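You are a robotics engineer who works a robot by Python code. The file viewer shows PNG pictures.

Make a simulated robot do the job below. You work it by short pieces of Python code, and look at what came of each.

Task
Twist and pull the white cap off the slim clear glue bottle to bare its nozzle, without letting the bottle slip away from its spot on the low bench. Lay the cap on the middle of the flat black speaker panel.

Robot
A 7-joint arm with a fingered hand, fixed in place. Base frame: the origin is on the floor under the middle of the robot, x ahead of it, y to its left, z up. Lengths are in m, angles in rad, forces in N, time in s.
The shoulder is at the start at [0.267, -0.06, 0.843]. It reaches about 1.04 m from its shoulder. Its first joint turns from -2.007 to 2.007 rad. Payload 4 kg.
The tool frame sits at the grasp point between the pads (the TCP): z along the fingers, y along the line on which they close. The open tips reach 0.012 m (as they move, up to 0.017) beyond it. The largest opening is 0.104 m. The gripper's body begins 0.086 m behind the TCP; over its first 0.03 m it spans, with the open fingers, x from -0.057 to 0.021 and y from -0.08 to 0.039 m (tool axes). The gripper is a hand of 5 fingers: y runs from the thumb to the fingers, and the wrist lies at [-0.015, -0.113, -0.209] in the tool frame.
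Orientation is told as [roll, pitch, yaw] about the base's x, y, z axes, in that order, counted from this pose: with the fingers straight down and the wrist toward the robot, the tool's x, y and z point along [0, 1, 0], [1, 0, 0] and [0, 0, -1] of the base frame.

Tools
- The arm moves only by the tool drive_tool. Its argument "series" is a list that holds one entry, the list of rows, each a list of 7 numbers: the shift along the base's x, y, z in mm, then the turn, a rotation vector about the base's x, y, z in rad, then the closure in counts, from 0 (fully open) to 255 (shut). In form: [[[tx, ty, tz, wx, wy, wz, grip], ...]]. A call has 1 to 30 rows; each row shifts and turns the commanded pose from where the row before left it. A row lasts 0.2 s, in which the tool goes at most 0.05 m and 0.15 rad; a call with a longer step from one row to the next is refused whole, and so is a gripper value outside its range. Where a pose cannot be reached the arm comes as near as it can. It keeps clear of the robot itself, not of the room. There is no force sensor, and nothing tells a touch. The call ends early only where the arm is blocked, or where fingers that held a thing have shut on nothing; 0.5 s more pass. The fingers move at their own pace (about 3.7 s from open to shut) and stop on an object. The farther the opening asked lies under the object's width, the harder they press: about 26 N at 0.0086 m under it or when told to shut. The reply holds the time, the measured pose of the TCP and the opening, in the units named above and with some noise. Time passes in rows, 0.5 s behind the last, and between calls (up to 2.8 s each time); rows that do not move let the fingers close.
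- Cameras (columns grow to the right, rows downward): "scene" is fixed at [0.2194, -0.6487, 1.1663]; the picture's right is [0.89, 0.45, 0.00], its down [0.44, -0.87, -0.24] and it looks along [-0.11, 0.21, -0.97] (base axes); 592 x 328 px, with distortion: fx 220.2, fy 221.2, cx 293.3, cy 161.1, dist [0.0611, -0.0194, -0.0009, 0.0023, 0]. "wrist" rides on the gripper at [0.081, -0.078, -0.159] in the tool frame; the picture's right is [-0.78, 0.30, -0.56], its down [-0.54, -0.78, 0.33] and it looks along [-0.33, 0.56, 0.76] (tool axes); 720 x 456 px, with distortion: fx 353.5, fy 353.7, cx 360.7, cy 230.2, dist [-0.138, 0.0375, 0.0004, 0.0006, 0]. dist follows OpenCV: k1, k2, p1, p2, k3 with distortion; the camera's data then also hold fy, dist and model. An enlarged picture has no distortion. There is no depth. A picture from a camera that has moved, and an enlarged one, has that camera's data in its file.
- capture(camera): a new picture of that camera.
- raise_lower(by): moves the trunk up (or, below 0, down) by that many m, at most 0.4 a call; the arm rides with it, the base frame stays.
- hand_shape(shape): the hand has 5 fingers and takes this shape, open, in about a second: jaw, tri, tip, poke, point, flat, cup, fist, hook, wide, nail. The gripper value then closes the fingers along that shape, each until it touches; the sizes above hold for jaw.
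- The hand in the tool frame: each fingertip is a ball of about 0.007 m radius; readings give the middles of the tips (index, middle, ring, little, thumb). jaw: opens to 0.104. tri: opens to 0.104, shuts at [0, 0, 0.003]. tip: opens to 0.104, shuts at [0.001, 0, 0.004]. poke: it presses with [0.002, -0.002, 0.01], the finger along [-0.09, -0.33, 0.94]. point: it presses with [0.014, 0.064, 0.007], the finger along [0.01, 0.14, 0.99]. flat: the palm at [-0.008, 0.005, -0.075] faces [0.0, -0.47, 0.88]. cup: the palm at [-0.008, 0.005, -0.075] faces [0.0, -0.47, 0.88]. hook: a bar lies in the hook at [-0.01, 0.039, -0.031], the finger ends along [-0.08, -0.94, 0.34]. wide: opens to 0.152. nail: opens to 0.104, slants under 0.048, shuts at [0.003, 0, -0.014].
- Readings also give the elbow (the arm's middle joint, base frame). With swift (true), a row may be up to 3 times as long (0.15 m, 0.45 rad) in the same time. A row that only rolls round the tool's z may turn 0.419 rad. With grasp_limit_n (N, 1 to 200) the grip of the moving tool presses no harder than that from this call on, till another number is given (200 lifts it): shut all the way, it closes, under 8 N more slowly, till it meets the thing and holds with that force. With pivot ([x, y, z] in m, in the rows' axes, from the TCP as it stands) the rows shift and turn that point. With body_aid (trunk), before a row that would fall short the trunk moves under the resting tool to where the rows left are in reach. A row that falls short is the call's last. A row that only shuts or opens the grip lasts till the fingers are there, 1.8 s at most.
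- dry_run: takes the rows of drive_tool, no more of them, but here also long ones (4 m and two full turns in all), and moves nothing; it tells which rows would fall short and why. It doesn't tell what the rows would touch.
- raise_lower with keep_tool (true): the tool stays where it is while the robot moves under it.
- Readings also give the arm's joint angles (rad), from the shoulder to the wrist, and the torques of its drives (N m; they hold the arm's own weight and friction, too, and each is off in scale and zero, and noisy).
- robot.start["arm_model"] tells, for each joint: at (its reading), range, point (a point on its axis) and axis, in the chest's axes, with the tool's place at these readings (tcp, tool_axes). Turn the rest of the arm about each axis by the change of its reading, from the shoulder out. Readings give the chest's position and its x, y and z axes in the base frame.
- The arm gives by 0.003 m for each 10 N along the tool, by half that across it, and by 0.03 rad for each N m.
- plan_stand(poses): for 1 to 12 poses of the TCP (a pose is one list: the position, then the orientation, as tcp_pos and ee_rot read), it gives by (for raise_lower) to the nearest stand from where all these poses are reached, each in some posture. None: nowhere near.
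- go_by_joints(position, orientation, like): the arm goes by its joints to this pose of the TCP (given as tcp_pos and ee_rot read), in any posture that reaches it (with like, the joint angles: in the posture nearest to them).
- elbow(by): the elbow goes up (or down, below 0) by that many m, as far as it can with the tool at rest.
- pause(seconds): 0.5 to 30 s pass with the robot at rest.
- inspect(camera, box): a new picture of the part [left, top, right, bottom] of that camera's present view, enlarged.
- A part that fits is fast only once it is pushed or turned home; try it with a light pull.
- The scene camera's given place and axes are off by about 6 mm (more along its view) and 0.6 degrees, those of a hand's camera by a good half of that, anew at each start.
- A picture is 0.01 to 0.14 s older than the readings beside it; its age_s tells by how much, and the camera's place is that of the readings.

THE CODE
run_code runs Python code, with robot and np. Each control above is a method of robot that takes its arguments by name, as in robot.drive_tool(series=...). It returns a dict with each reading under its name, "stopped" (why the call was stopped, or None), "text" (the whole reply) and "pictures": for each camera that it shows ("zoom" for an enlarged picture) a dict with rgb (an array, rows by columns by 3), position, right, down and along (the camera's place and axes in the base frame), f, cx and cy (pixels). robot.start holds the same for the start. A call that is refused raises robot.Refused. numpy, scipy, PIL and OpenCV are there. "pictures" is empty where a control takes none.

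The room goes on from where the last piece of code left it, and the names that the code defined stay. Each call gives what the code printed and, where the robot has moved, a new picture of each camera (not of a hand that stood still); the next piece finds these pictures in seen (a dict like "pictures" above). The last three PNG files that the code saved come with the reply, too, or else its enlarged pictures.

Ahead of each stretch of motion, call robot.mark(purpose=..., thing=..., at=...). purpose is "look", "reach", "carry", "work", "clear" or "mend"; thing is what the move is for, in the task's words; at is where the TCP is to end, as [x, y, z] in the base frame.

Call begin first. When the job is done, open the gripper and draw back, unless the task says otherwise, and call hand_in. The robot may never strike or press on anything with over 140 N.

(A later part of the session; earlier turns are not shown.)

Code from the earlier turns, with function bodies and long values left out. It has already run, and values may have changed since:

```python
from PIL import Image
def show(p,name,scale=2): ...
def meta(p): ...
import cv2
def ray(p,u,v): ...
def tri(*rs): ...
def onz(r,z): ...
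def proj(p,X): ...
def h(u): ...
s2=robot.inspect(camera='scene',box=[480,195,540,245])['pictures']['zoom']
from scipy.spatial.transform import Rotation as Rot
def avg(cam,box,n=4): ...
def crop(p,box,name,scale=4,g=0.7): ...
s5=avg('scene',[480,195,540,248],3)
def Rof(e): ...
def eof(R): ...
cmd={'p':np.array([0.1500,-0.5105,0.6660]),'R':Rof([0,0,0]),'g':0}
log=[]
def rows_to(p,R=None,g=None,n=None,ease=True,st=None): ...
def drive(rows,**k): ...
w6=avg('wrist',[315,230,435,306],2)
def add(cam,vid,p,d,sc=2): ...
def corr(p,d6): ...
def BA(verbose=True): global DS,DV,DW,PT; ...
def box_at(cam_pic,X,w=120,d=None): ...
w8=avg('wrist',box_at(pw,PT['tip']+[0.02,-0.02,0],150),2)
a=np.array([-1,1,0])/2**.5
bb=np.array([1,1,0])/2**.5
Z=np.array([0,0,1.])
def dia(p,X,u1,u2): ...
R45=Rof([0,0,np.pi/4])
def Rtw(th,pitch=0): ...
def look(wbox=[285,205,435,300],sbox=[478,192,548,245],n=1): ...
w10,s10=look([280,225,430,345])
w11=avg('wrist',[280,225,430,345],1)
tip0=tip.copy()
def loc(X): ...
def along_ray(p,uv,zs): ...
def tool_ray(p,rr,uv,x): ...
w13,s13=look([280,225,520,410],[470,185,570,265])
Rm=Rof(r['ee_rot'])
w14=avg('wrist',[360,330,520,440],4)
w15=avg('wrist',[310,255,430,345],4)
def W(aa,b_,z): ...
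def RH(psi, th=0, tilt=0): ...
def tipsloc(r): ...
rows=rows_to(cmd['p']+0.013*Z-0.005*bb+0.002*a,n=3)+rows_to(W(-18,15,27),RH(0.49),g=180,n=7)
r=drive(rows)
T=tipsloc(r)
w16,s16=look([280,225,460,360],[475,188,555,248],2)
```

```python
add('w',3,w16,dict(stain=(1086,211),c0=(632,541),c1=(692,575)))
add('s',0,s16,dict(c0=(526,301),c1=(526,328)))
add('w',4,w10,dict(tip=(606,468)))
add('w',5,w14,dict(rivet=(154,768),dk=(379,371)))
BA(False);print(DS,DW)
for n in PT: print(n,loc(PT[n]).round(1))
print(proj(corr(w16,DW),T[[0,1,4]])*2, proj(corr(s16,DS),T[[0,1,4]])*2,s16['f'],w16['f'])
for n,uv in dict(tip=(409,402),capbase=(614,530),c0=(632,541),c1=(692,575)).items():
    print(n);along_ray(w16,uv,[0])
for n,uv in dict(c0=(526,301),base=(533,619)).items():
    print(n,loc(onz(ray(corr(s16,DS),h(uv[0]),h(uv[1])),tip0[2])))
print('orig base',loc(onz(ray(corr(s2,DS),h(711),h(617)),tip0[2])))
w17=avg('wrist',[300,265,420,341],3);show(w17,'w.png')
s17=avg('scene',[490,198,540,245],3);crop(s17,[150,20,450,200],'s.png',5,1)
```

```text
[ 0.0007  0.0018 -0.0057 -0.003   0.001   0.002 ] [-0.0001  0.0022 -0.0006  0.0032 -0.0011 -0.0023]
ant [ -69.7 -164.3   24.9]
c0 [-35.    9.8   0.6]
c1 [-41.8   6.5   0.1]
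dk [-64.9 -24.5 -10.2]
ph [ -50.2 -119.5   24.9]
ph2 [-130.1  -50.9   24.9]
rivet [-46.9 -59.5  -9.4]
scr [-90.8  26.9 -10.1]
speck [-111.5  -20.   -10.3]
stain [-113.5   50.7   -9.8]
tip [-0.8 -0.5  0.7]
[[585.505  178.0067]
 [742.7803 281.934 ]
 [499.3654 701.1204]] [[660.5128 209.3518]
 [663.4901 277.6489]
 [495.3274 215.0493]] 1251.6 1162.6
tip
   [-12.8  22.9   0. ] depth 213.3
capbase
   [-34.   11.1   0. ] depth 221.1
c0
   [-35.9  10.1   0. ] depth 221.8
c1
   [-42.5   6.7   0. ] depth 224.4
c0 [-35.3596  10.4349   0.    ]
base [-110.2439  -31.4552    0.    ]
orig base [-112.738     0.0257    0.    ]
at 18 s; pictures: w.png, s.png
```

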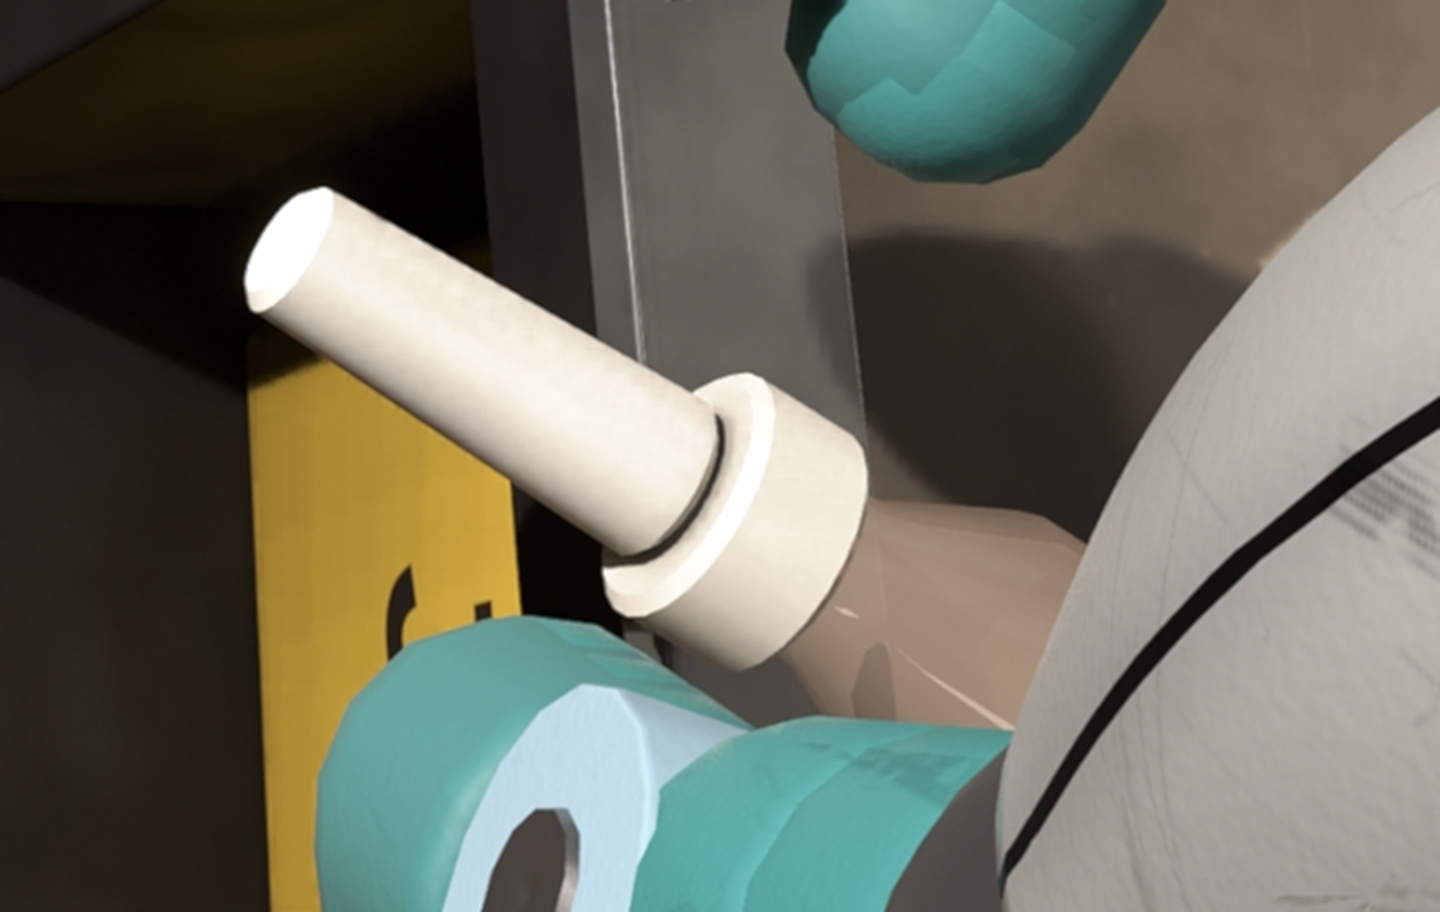

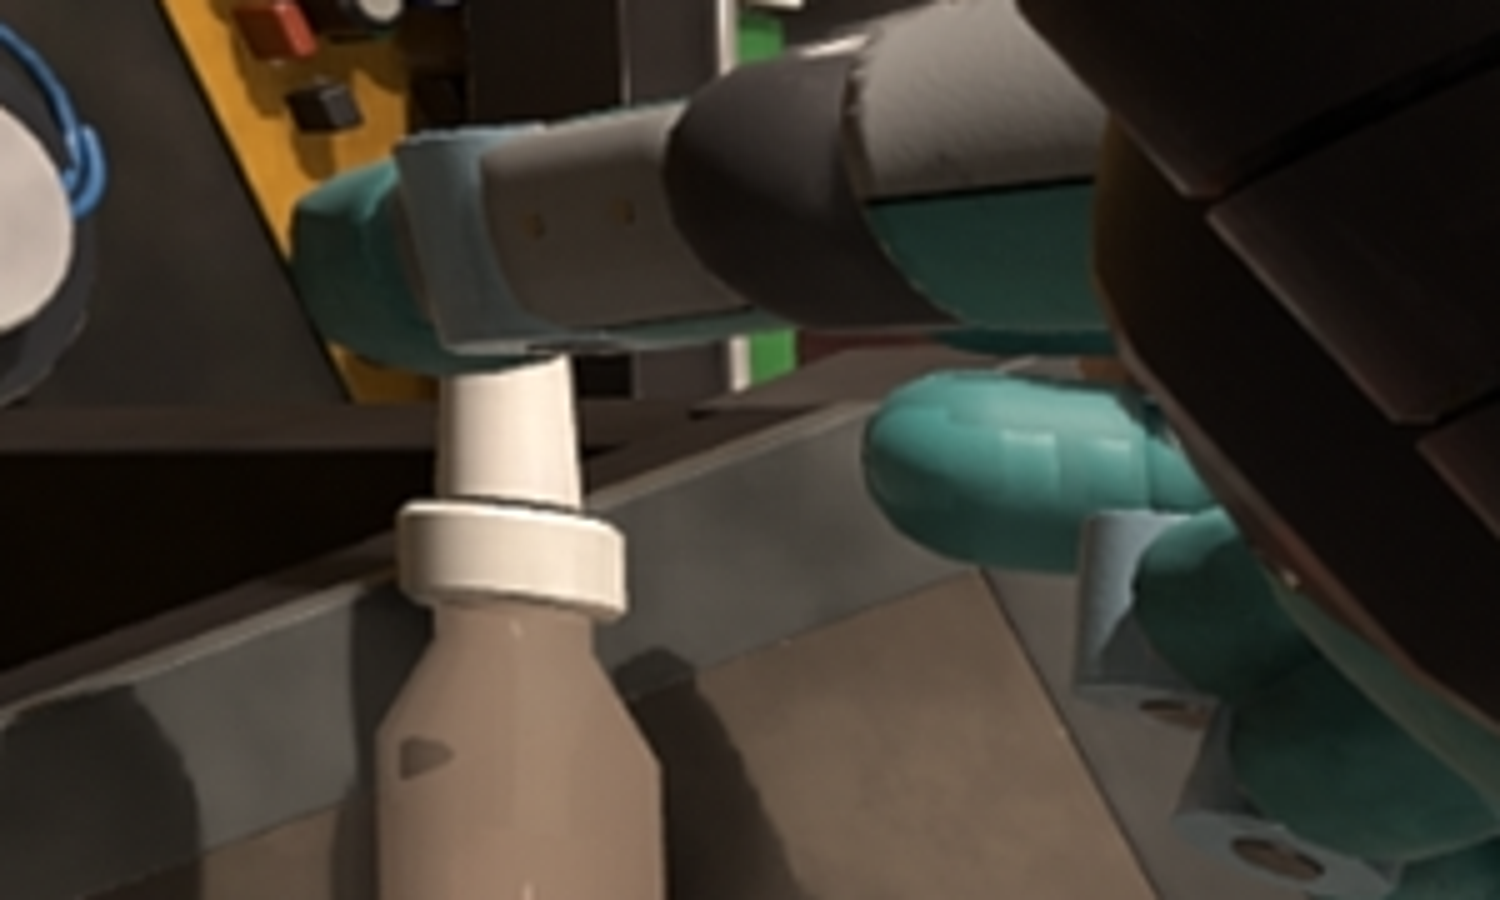

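```python
psi=0.51
def ax(psi): return np.array([np.cos(psi),np.sin(psi),0])
tipl=np.array([-12.6,22.8,0.3])
Gl=tipl-11.3*ax(psi)
zc=-0.002
R=RH(psi,-0.35)
pt=W(*Gl)-R@[0,-0.0005,zc]
robot.mark(purpose='reach',thing='white cap',at=[float(x) for x in pt])
cmd['p']=np.array(r['tcp_pos'])
r=drive(rows_to(pt,R,g=195,n=6));T=tipsloc(r)
def intool(r,X): return (Rof(r['ee_rot']).T@(np.array(X)-r['tcp_pos'])*1000).round(1)
print('tip in tool',intool(r,W(*tipl)))
w18,s18=look([300,235,430,335],[475,188,555,248],2)
print(proj(corr(w18,DW),T[[0,1,4]])*2, proj(corr(w18,DW),W(*tipl))*2)
```

```text
stopped None | tcp [0.8029, -0.3403, 0.4509] cmd [ 0.8021 -0.3406  0.45  ] | rot [-0.005, -0.351, 0.275] cmd [ 0.     -0.35    0.2754] | w 0.0251
 tips [[0.0085, 0.0185, 0.0041], [-0.0096, 0.0199, 0.0046], [-0.0254, -0.0073, -0.0549], [-0.0356, -0.0076, -0.0625], [-0.001, -0.0207, 0.0035]]
 q [0.649, 1.166, -0.122, 1.829, -1.073, -1.014, 0.211] tau [1.12, -25.32, -0.92, -1.94, 0.32, -1.1, -0.07] elbow [0.5863, -0.312, 0.9768]
 tcp loc [-23.4  19.1  -0.5] idx [-25.2  39.6   1.9] mid [-41.7  32.    2. ] thumb [-15.4   2.7 -10.9]
tip in tool [11.2 -1.6 -1.5]
[[587.8821 180.1334]
 [804.3465 305.1287]
 [510.5465 811.3297]] [[496.2634 407.4268]]
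at 19 s; pictures: scene, wrist, w.png, s.png
```

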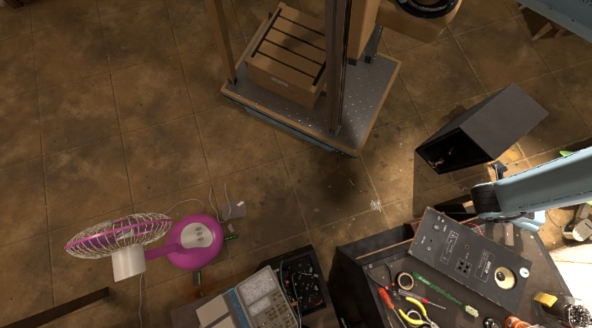

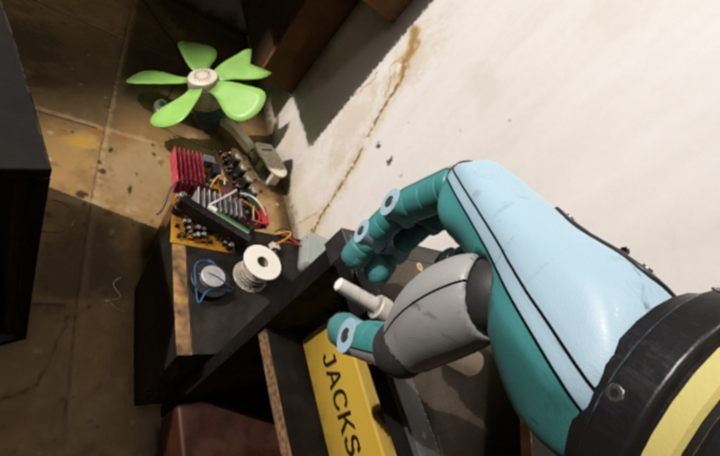

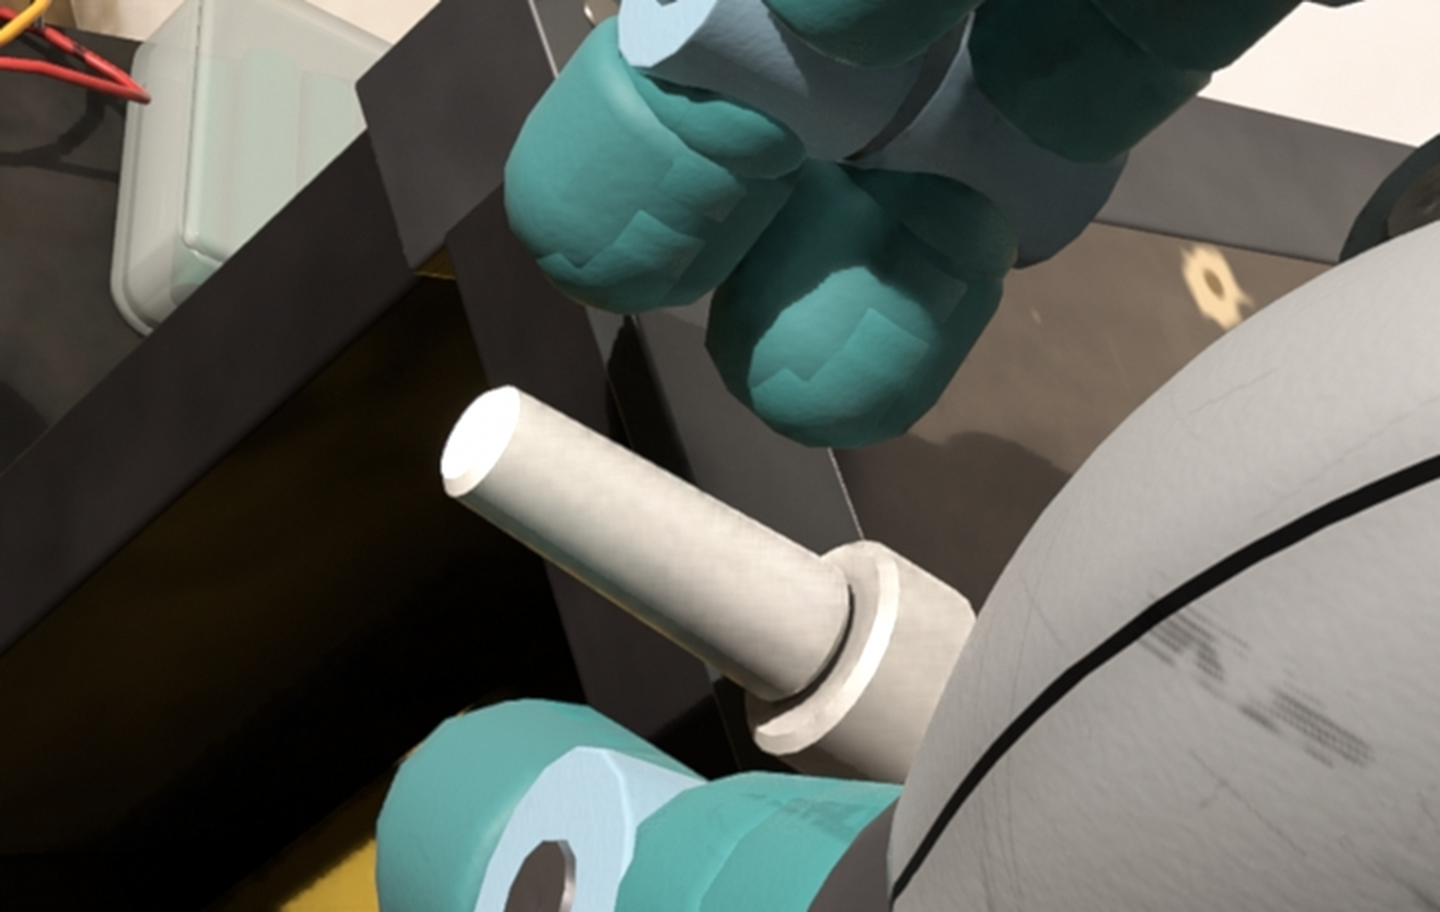

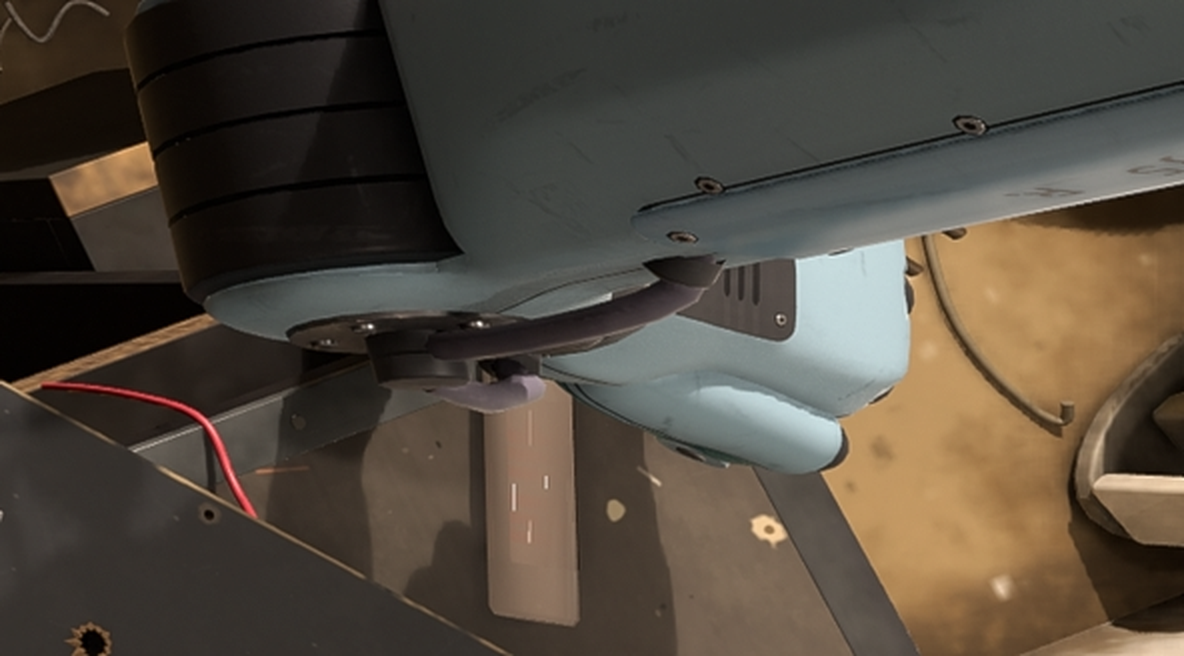

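```python
add('w',3,w16,dict(tip2=(409,402)))
add('w',6,w18,dict(tip2=(480,440),stain=(1214,285),c0=(820,646)))
BA(True)
for n in PT: print(n,loc(PT[n]).round(1))
print(DV)
print(intool(r,PT['tip2']))
Rm=Rof(r['ee_rot']);print('cam in tool',Rm.T@(w18['position']-r['tcp_pos']))
for x in (0.012,0.011,0.010,0.009): print(tool_ray(w18,r,(480,440),x))
```

```text
cost 18.368936877298353 DS [ 0.0011  0.001  -0.0032 -0.0032  0.0008  0.002 ] DW [-0.002   0.0019  0.0005  0.0027 -0.0016 -0.0022] sd [0.0011 0.001  0.0012 0.0014 0.0018 0.002 ]
ant [ 0.7054 -0.5014  0.4745] [0.0013 0.0011 0.0014]
c0 [ 0.8045 -0.3542  0.449 ] [0.0008 0.001  0.0012]
c1 [ 0.8066 -0.361   0.4495] [0.0008 0.001  0.0014]
dk [ 0.8008 -0.3994  0.4394] [0.001  0.001  0.0013]
ph [ 0.7232 -0.4561  0.4745] [0.001  0.001  0.0013]
ph2 [ 0.8282 -0.4641  0.4744] [0.0011 0.0011 0.0013]
rivet [ 0.7633 -0.4113  0.4402] [0.001  0.001  0.0013]
scr [ 0.8556 -0.3813  0.4393] [0.0013 0.001  0.0015]
speck [ 0.8369 -0.4291  0.4392] [0.0011 0.0011 0.0013]
stain [ 0.8885 -0.3804  0.4397] [0.0008 0.0011 0.0013]
tip [ 0.7723 -0.337   0.4505] [0.001  0.0009 0.0014]
tip2 [ 0.7976 -0.329   0.4485] [0.0008 0.0009 0.0012]
[ 0.7 -1.3  0.5 -0.3 -0.1 -0.  -0.5 -0.1  0.3  0.8 -0.1  0.2 -0.3  0.3
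  0.5 -0.5 -0.2 -0.1  0.3  0.4 -0.6 -0.3 -0.1 -0.1  0.3 -0.   0.  -0.2
  0.2  0.4  0.6  0.   0.4 -0.2  0.  -0.  -0.8 -0.3  0.2  0.6  0.   0.2
 -0.1 -0.2 -0.1  0.1 -0.4 -0.2 -0.1 -0.1 -0.5  0.1 -0.4  0.1 -0.1  0.1
 -1.3  0.8  0.2  0.2 -0.3  0.6  0.   0.1  0.9 -0.3  0.3  0.3 -0.2 -0.2
  0.   0.4  0.3 -0.5]
ant [ -68.4 -163.8   23. ]
c0 [-34.4  10.4  -2.4]
c1 [-40.7   7.   -2. ]
dk [-63.7 -24.2 -12.1]
ph [ -48.9 -119.1   23.1]
ph2 [-128.8  -50.6   22.9]
rivet [-45.6 -59.1 -11.2]
scr [-89.6  27.4 -12.1]
speck [-110.2  -19.7  -12.2]
stain [-112.3   51.2  -11.7]
tip [ 0.6 -0.2 -1. ]
tip2 [-11.6  23.3  -2.9]
{0: array([-0.    ,  0.    , -0.    ,  0.0001, -0.0002, -0.    ]), 1: array([ 0.0002, -0.0001, -0.    ,  0.0005,  0.0008,  0.    ]), 2: array([-0.0002, -0.0002,  0.0001,  0.0006, -0.0007,  0.0003]), 3: array([-0.0004,  0.0003,  0.    , -0.0008, -0.0011,  0.0001]), 4: array([-0.0003,  0.0005, -0.0001, -0.001 , -0.0006,  0.    ]), 5: array([ 0.0006, -0.0001, -0.    ,  0.0002,  0.0014, -0.0006]), 6: array([ 0.0001, -0.0003,  0.0001,  0.0006,  0.0002,  0.    ])}
[12.4 -2.7  1.5]
cam in tool [ 0.0804 -0.08   -0.1587]
[12.     -2.8948  2.0953]
[11.     -1.7484  4.4004]
[10.     -0.6021  6.7055]
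[9.     0.5443 9.0106]
at 19 s; pictures: none, as the robot has not moved
```

```python
for p_,r_ in [(w6,log[0]),(w8,log[1]),(w10,log[2]),(w16,log[5]),(w18,log[6])]:
    print((Rof(r_['ee_rot']).T@(p_['position']-r_['tcp_pos'])*1000).round(1))
cmd['p']=np.array(r['tcp_pos'])
rows=rows_to(cmd['p']+cmd['R']@[0.0010,-0.0018,0.0025],g=208,n=2)+rows_to(cmd['p'],g=255,n=1)+rows_to(cmd['p'],n=2)
r=drive(rows,grasp_limit_n=6);T=tipsloc(r)
w19,s19=look([300,235,430,335],[475,188,555,248],1)
```

```text
[  80.4  -80.8 -158.5]
[  80.3  -78.6 -159.3]
[  81.9  -78.4 -159.3]
[  80.   -78.5 -160. ]
[  80.4  -80.  -158.7]
stopped None | tcp [0.8024, -0.338, 0.4484] cmd [ 0.8018 -0.3396  0.4479] | rot [-0.005, -0.351, 0.273] cmd [ 0.     -0.35    0.2754] | w 0.0009
 tips [[0.0092, 0.0065, 0.0041], [-0.0081, 0.0073, 0.0039], [-0.0236, -0.0072, -0.0629], [-0.0365, -0.0082, -0.0678], [0.0002, -0.0102, 0.0033]]
 q [0.648, 1.171, -0.12, 1.829, -1.068, -1.018, 0.206] tau [1.15, -26.28, -0.61, -1.93, 0.21, -1.08, -0.02] elbow [0.5867, -0.3084, 0.9709]
 tcp loc [-21.4  20.3  -3. ] idx [-17.1  31.4  -4.7] mid [-32.5  23.5  -4.2] thumb [-17.1  13.1  -9.7]
at 21 s; pictures: scene, wrist, w.png, s.png
```

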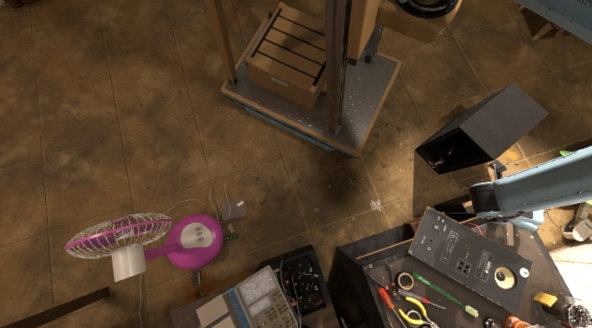

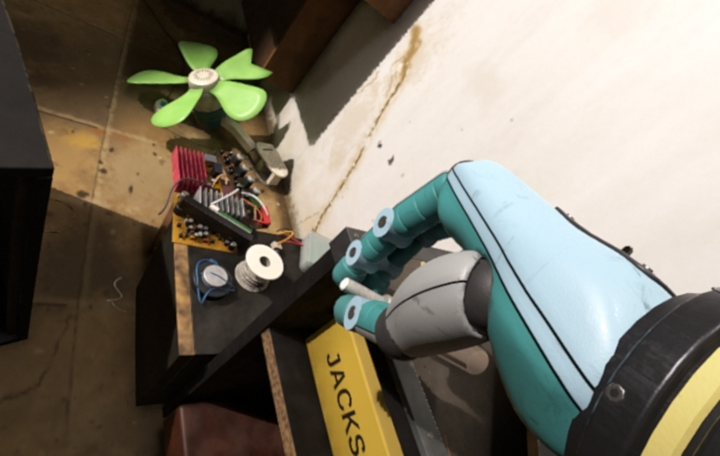

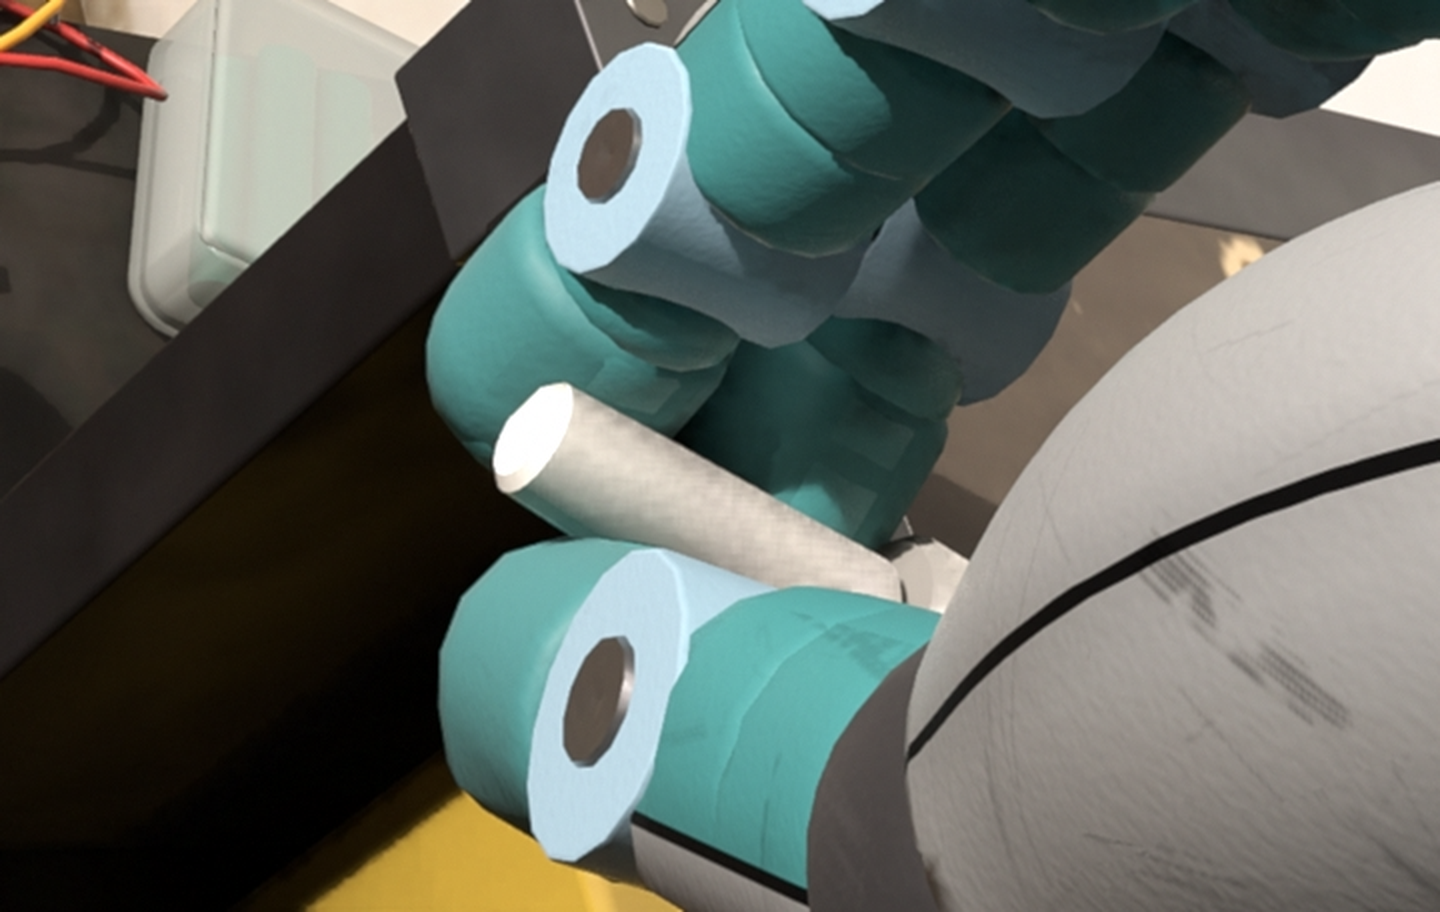

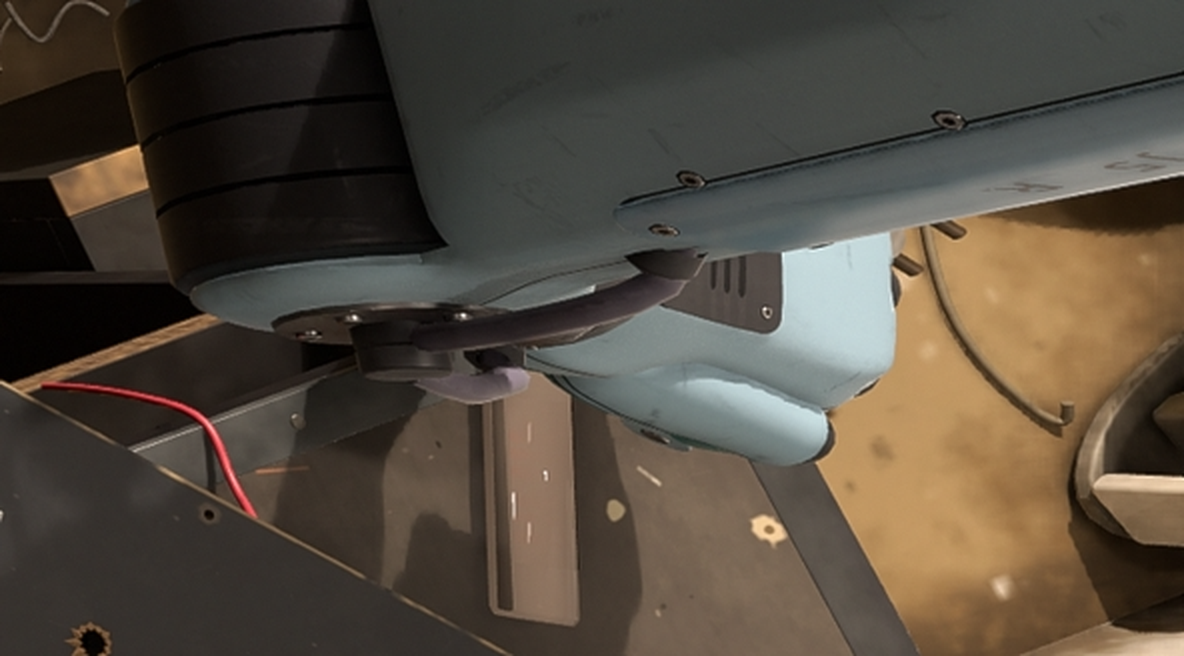

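```python
CAM=np.array([0.0806,-0.0785,-0.159])
MC=np.mean([Rof(r_['ee_rot']).T@np.stack([p_['right'],p_['down'],p_['along']],1) for p_,r_ in [(w6,log[0]),(w8,log[1]),(w10,log[2]),(w16,log[5]),(w18,log[6]),(w19,log[7])]],0)
def tpic(p):
    q=dict(p);q['position']=CAM;q['right'],q['down'],q['along']=MC.T;return corr(q,DW)
def tray(p,uv,axis,val):
    o,d=ray(tpic(p),h(uv[0]),h(uv[1]));return ((o+d*(val/1000-o[axis])/d[axis])*1000).round(1)
print((Rof(r['ee_rot']).T@(w19['position']-r['tcp_pos'])*1000).round(1))
for y in (-3,-2,-1): print(tray(w19,(533,436),1,y),tray(w19,(855,622),1,y))
print('base',loc(onz(ray(corr(s19,DS),h(535),h(619)),0.449)))
w20=avg('wrist',[395,315,515,391],3);crop(w20,[0,0,720,456],'w.png',2,0.7)
s20=avg('scene',[487,208,537,250],4);crop(s20,[150,60,450,328],'s.png',4,0.8)
```

```text
[  80.5  -79.6 -158.4]
[12.7 -3.  -5.1] [-10.6  -3.   -6.4]
[11.8 -2.  -3.1] [-11.7  -2.   -4.5]
[10.9 -1.  -1.1] [-12.9  -1.   -2.5]
base [-109.3551  -30.157    -2.4469]
at 21 s; pictures: w.png, s.png
```

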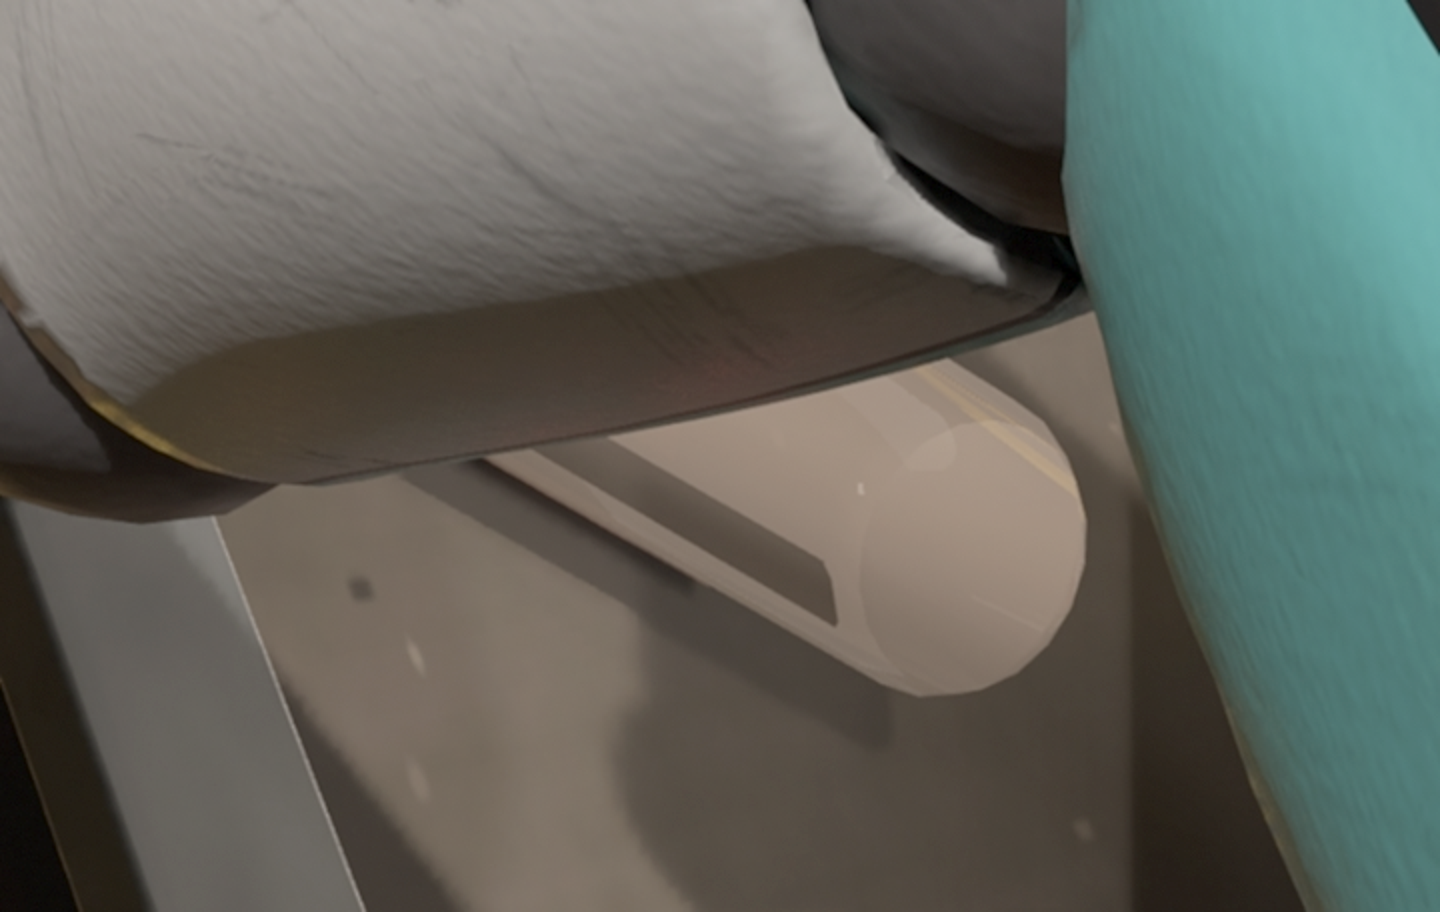

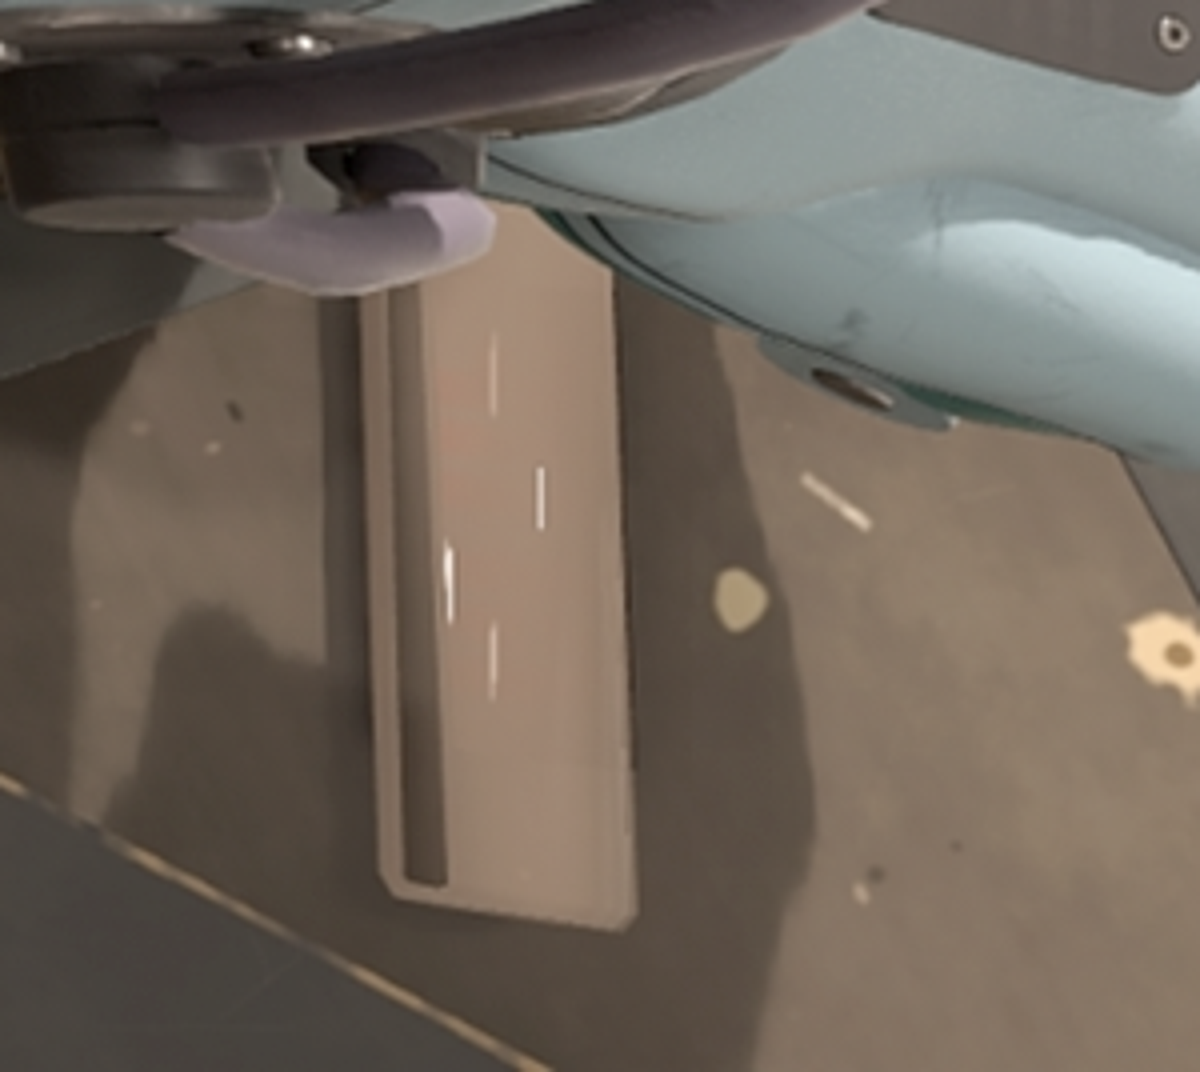

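```python
print('base in tool',tray(w20,(972,558),0,-101))
def red(p,box,name,scale=4):
    x=cv2.GaussianBlur(p['rgb'][box[1]:box[3],box[0]:box[2]].astype(np.float32),(0,0),1.0)+3
    m=np.log(x[...,0])-2*np.log(x[...,1])+np.log(x[...,2])
    im=np.clip((m+0.02)/0.2,0,1)
    o=np.concatenate([p['rgb'][box[1]:box[3],box[0]:box[2]],np.repeat((im*255).astype(np.uint8)[...,None],3,2)],1)
    im=Image.fromarray(o);im.resize((im.width*scale,im.height*scale),Image.BICUBIC).save(name)
red(s5,[220,120,400,328],'r0.png',3)
tipT=np.array([0.0115,-0.0017,-0.0025])
print('tip now',loc(r['tcp_pos']+Rof(r['ee_rot'])@tipT))
R=RH(0,-0.35);pt=W(-3,0,-0.3)-R@tipT
robot.mark(purpose='mend',thing='glue bottle',at=[float(x) for x in pt])
cmd['p']=np.array(r['tcp_pos'])
r=drive(rows_to(cmd['p'],n=1)+rows_to(pt,R,n=8),grasp_limit_n=11);T=tipsloc(r)
w21=avg('wrist',[300,235,520,400],3);show(w21,'w.png')
s21=avg('scene',[480,195,540,248],3);show(s21,'s.png')
```

```text
base in tool [-101.     0.8    0.5]
tip now [-10.1778  23.8587  -1.3379]
stopped None | tcp [0.7848, -0.3477, 0.4478] cmd [ 0.7849 -0.3458  0.4494] | rot [-0.005, -0.351, 0.784] cmd [ 0.     -0.35    0.7854] | w 0.0005
 tips [[0.0092, 0.0065, 0.0041], [-0.0081, 0.0073, 0.0039], [-0.0248, -0.0057, -0.0645], [-0.037, -0.0048, -0.0706], [0.0002, -0.0075, 0.0019]]
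 q [0.656, 1.248, -0.222, 1.552, -1.648, -1.21, 0.384] tau [0.73, -27.04, -1.9, -3.01, 0.4, -1.15, 0.03] elbow [0.5905, -0.3196, 0.9389]
 tcp loc [-15.8   1.   -3.6] idx [-6.7  8.6 -5.3] mid [-24.    9.2  -4.8] thumb [-15.6  -5.4  -8. ]
at 24 s; pictures: scene, wrist, r0.png, w.png, s.png
```

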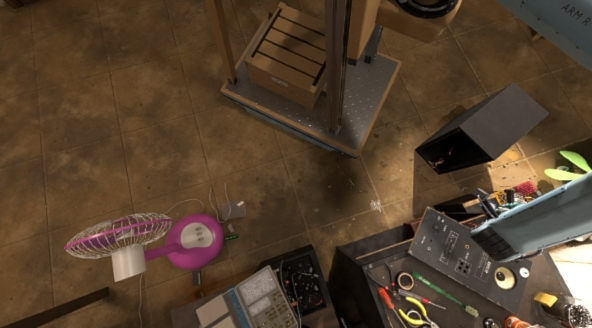

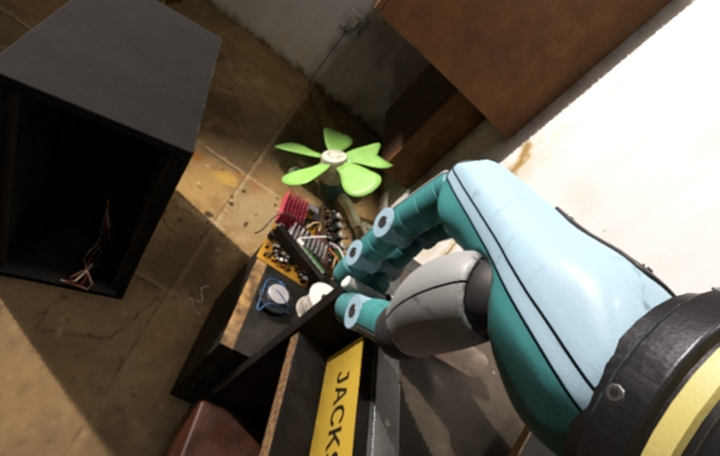

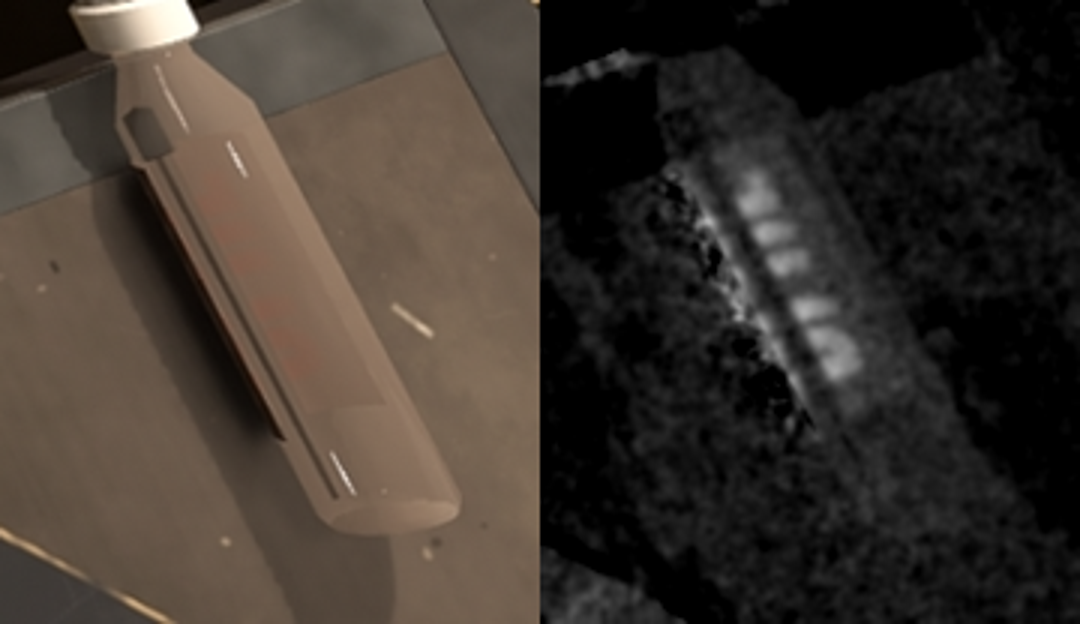

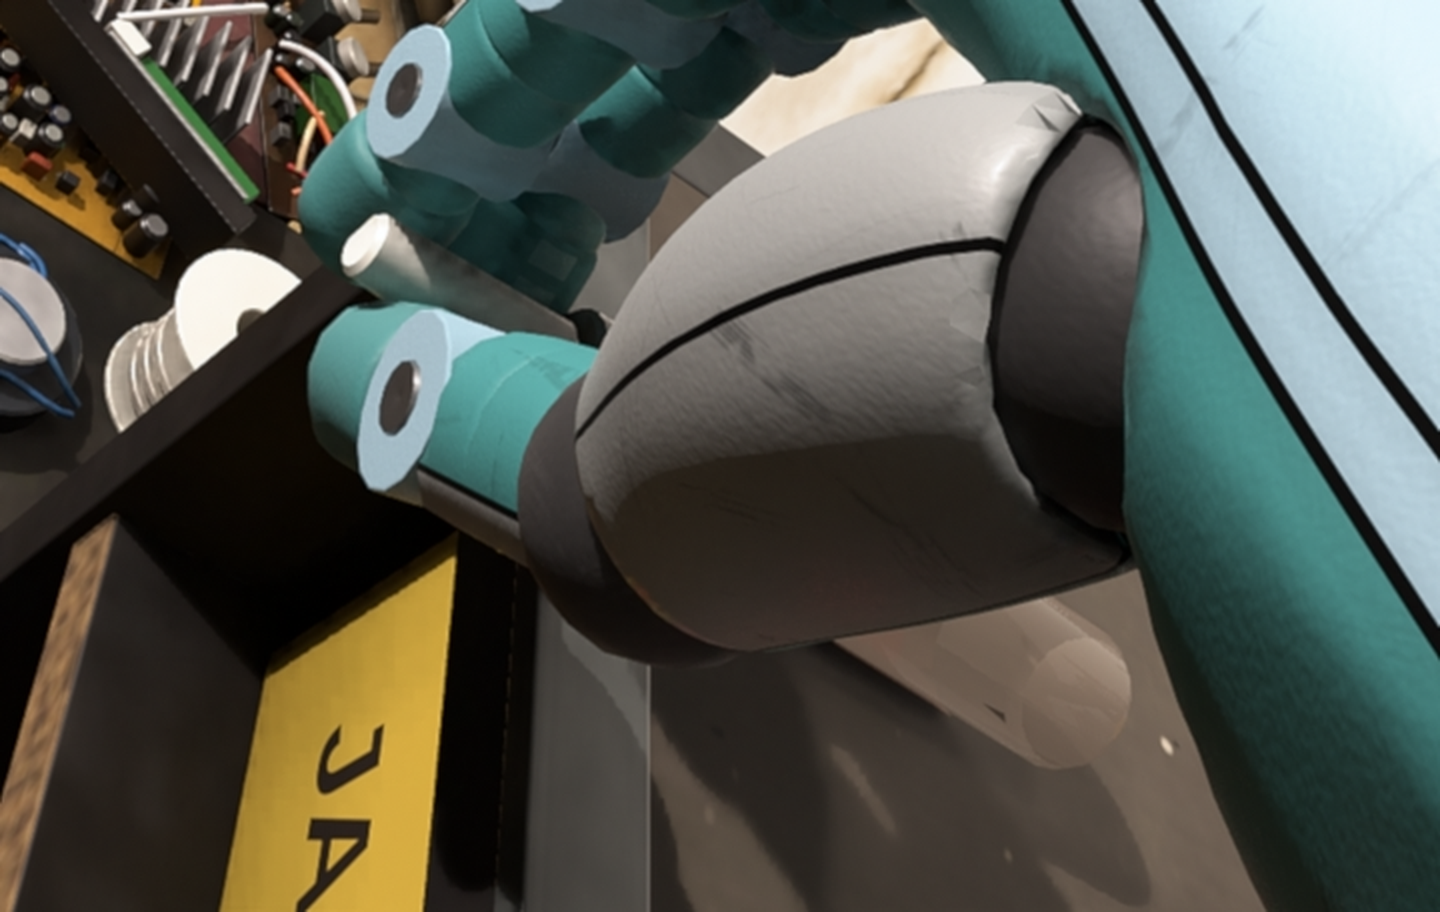

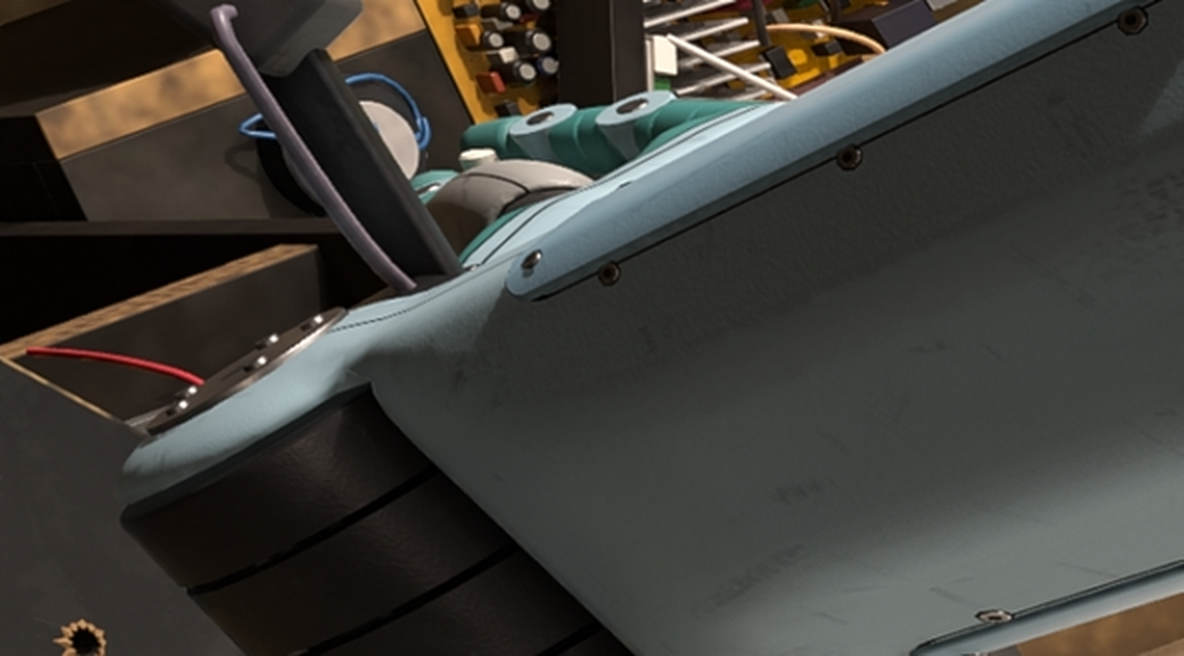

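```python
def views(tag='',n=4,wb=[395,315,515,391]):
    global wa,wbase,sa
    wa=avg('wrist',[300,235,520,400],1);show(wa,'w.png')
    wbase=avg('wrist',wb,n);red(wbase,[0,100,720,456],'wr.png',1)
    sa=avg('scene',[480,195,540,248],n);red(sa,[160,30,440,328],'sr.png',3)
    hist.append((tag,wa,wbase,sa,log[-1]))
hist=[]
views('before twist');prev=Image.open('wr.png').copy()
print(tray(w21,(366,245),1,-1.5),tray(w21,(1076,702),0,-101))
tipT=np.array([0.011,-0.0012,-0.0015])
def goto_tip(tl,R,n,g=None,ease=True):
    # move so that the held cap's tip goes straight to tl (bench mm) while turning to R
    t0=cmd['p']+cmd['R']@tipT;t1=W(*tl);Ra=cmd['R'];rv=Rot.from_matrix(R@Ra.T).as_rotvec();rows=[]
    t=np.linspace(0,1,n+1);s=(1-np.cos(np.pi*t))/2 if ease else t
    for k in s[1:]:
        Rk=Rot.from_rotvec(rv*k).as_matrix()@Ra
        rows+=rows_to(t0+(t1-t0)*k-Rk@tipT,Rk,g,n=1)
    return rows
cmd['p']=np.array(r['tcp_pos'])
print('tip',loc(cmd['p']+cmd['R']@tipT))
robot.mark(purpose='work',thing='white cap',at=[float(x) for x in W(-15.5,0,-6)])
rows=goto_tip([-4.7,-0.5,-5],RH(0,-0.35),2)+goto_tip([-4.7,-0.5,-5],RH(0,0.08),6)
r=drive(rows,grasp_limit_n=18);T=tipsloc(r)
views('twist1')
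cur=Image.open('wr.png');o=Image.new('RGB',(cur.width,cur.height*2));o.paste(prev,(0,0));o.paste(cur,(0,cur.height));o.save('wr.png')
```

```text
[12.  -1.5 -4.5] [-101.    -0.8    0.8]
tip [-4.8198 -0.6077 -2.6493]
stopped None | tcp [0.7849, -0.3479, 0.446] cmd [ 0.7844 -0.3479  0.4449] | rot [-0.001, 0.077, 0.787] cmd [-0.      0.08    0.7854] | w 0.0
 tips [[0.0088, 0.0043, 0.0042], [-0.0065, 0.0049, 0.0034], [-0.0255, -0.0037, -0.0651], [-0.037, -0.0048, -0.0706], [-0.0001, -0.0059, 0.0025]]
 q [0.408, 1.162, -0.377, 1.609, -1.73, -0.909, 0.595] tau [0.67, -27.19, -3.79, -2.87, 0.37, -0.46, 0.04] elbow [0.632, -0.234, 0.9762]
 tcp loc [-16.    1.   -5.4] idx [ -7.2   4.9 -10. ] mid [-22.5   5.6  -9.2] thumb [-16.1  -5.1  -7.5]
at 26 s; pictures: scene, wrist, w.png, sr.png, wr.png
```

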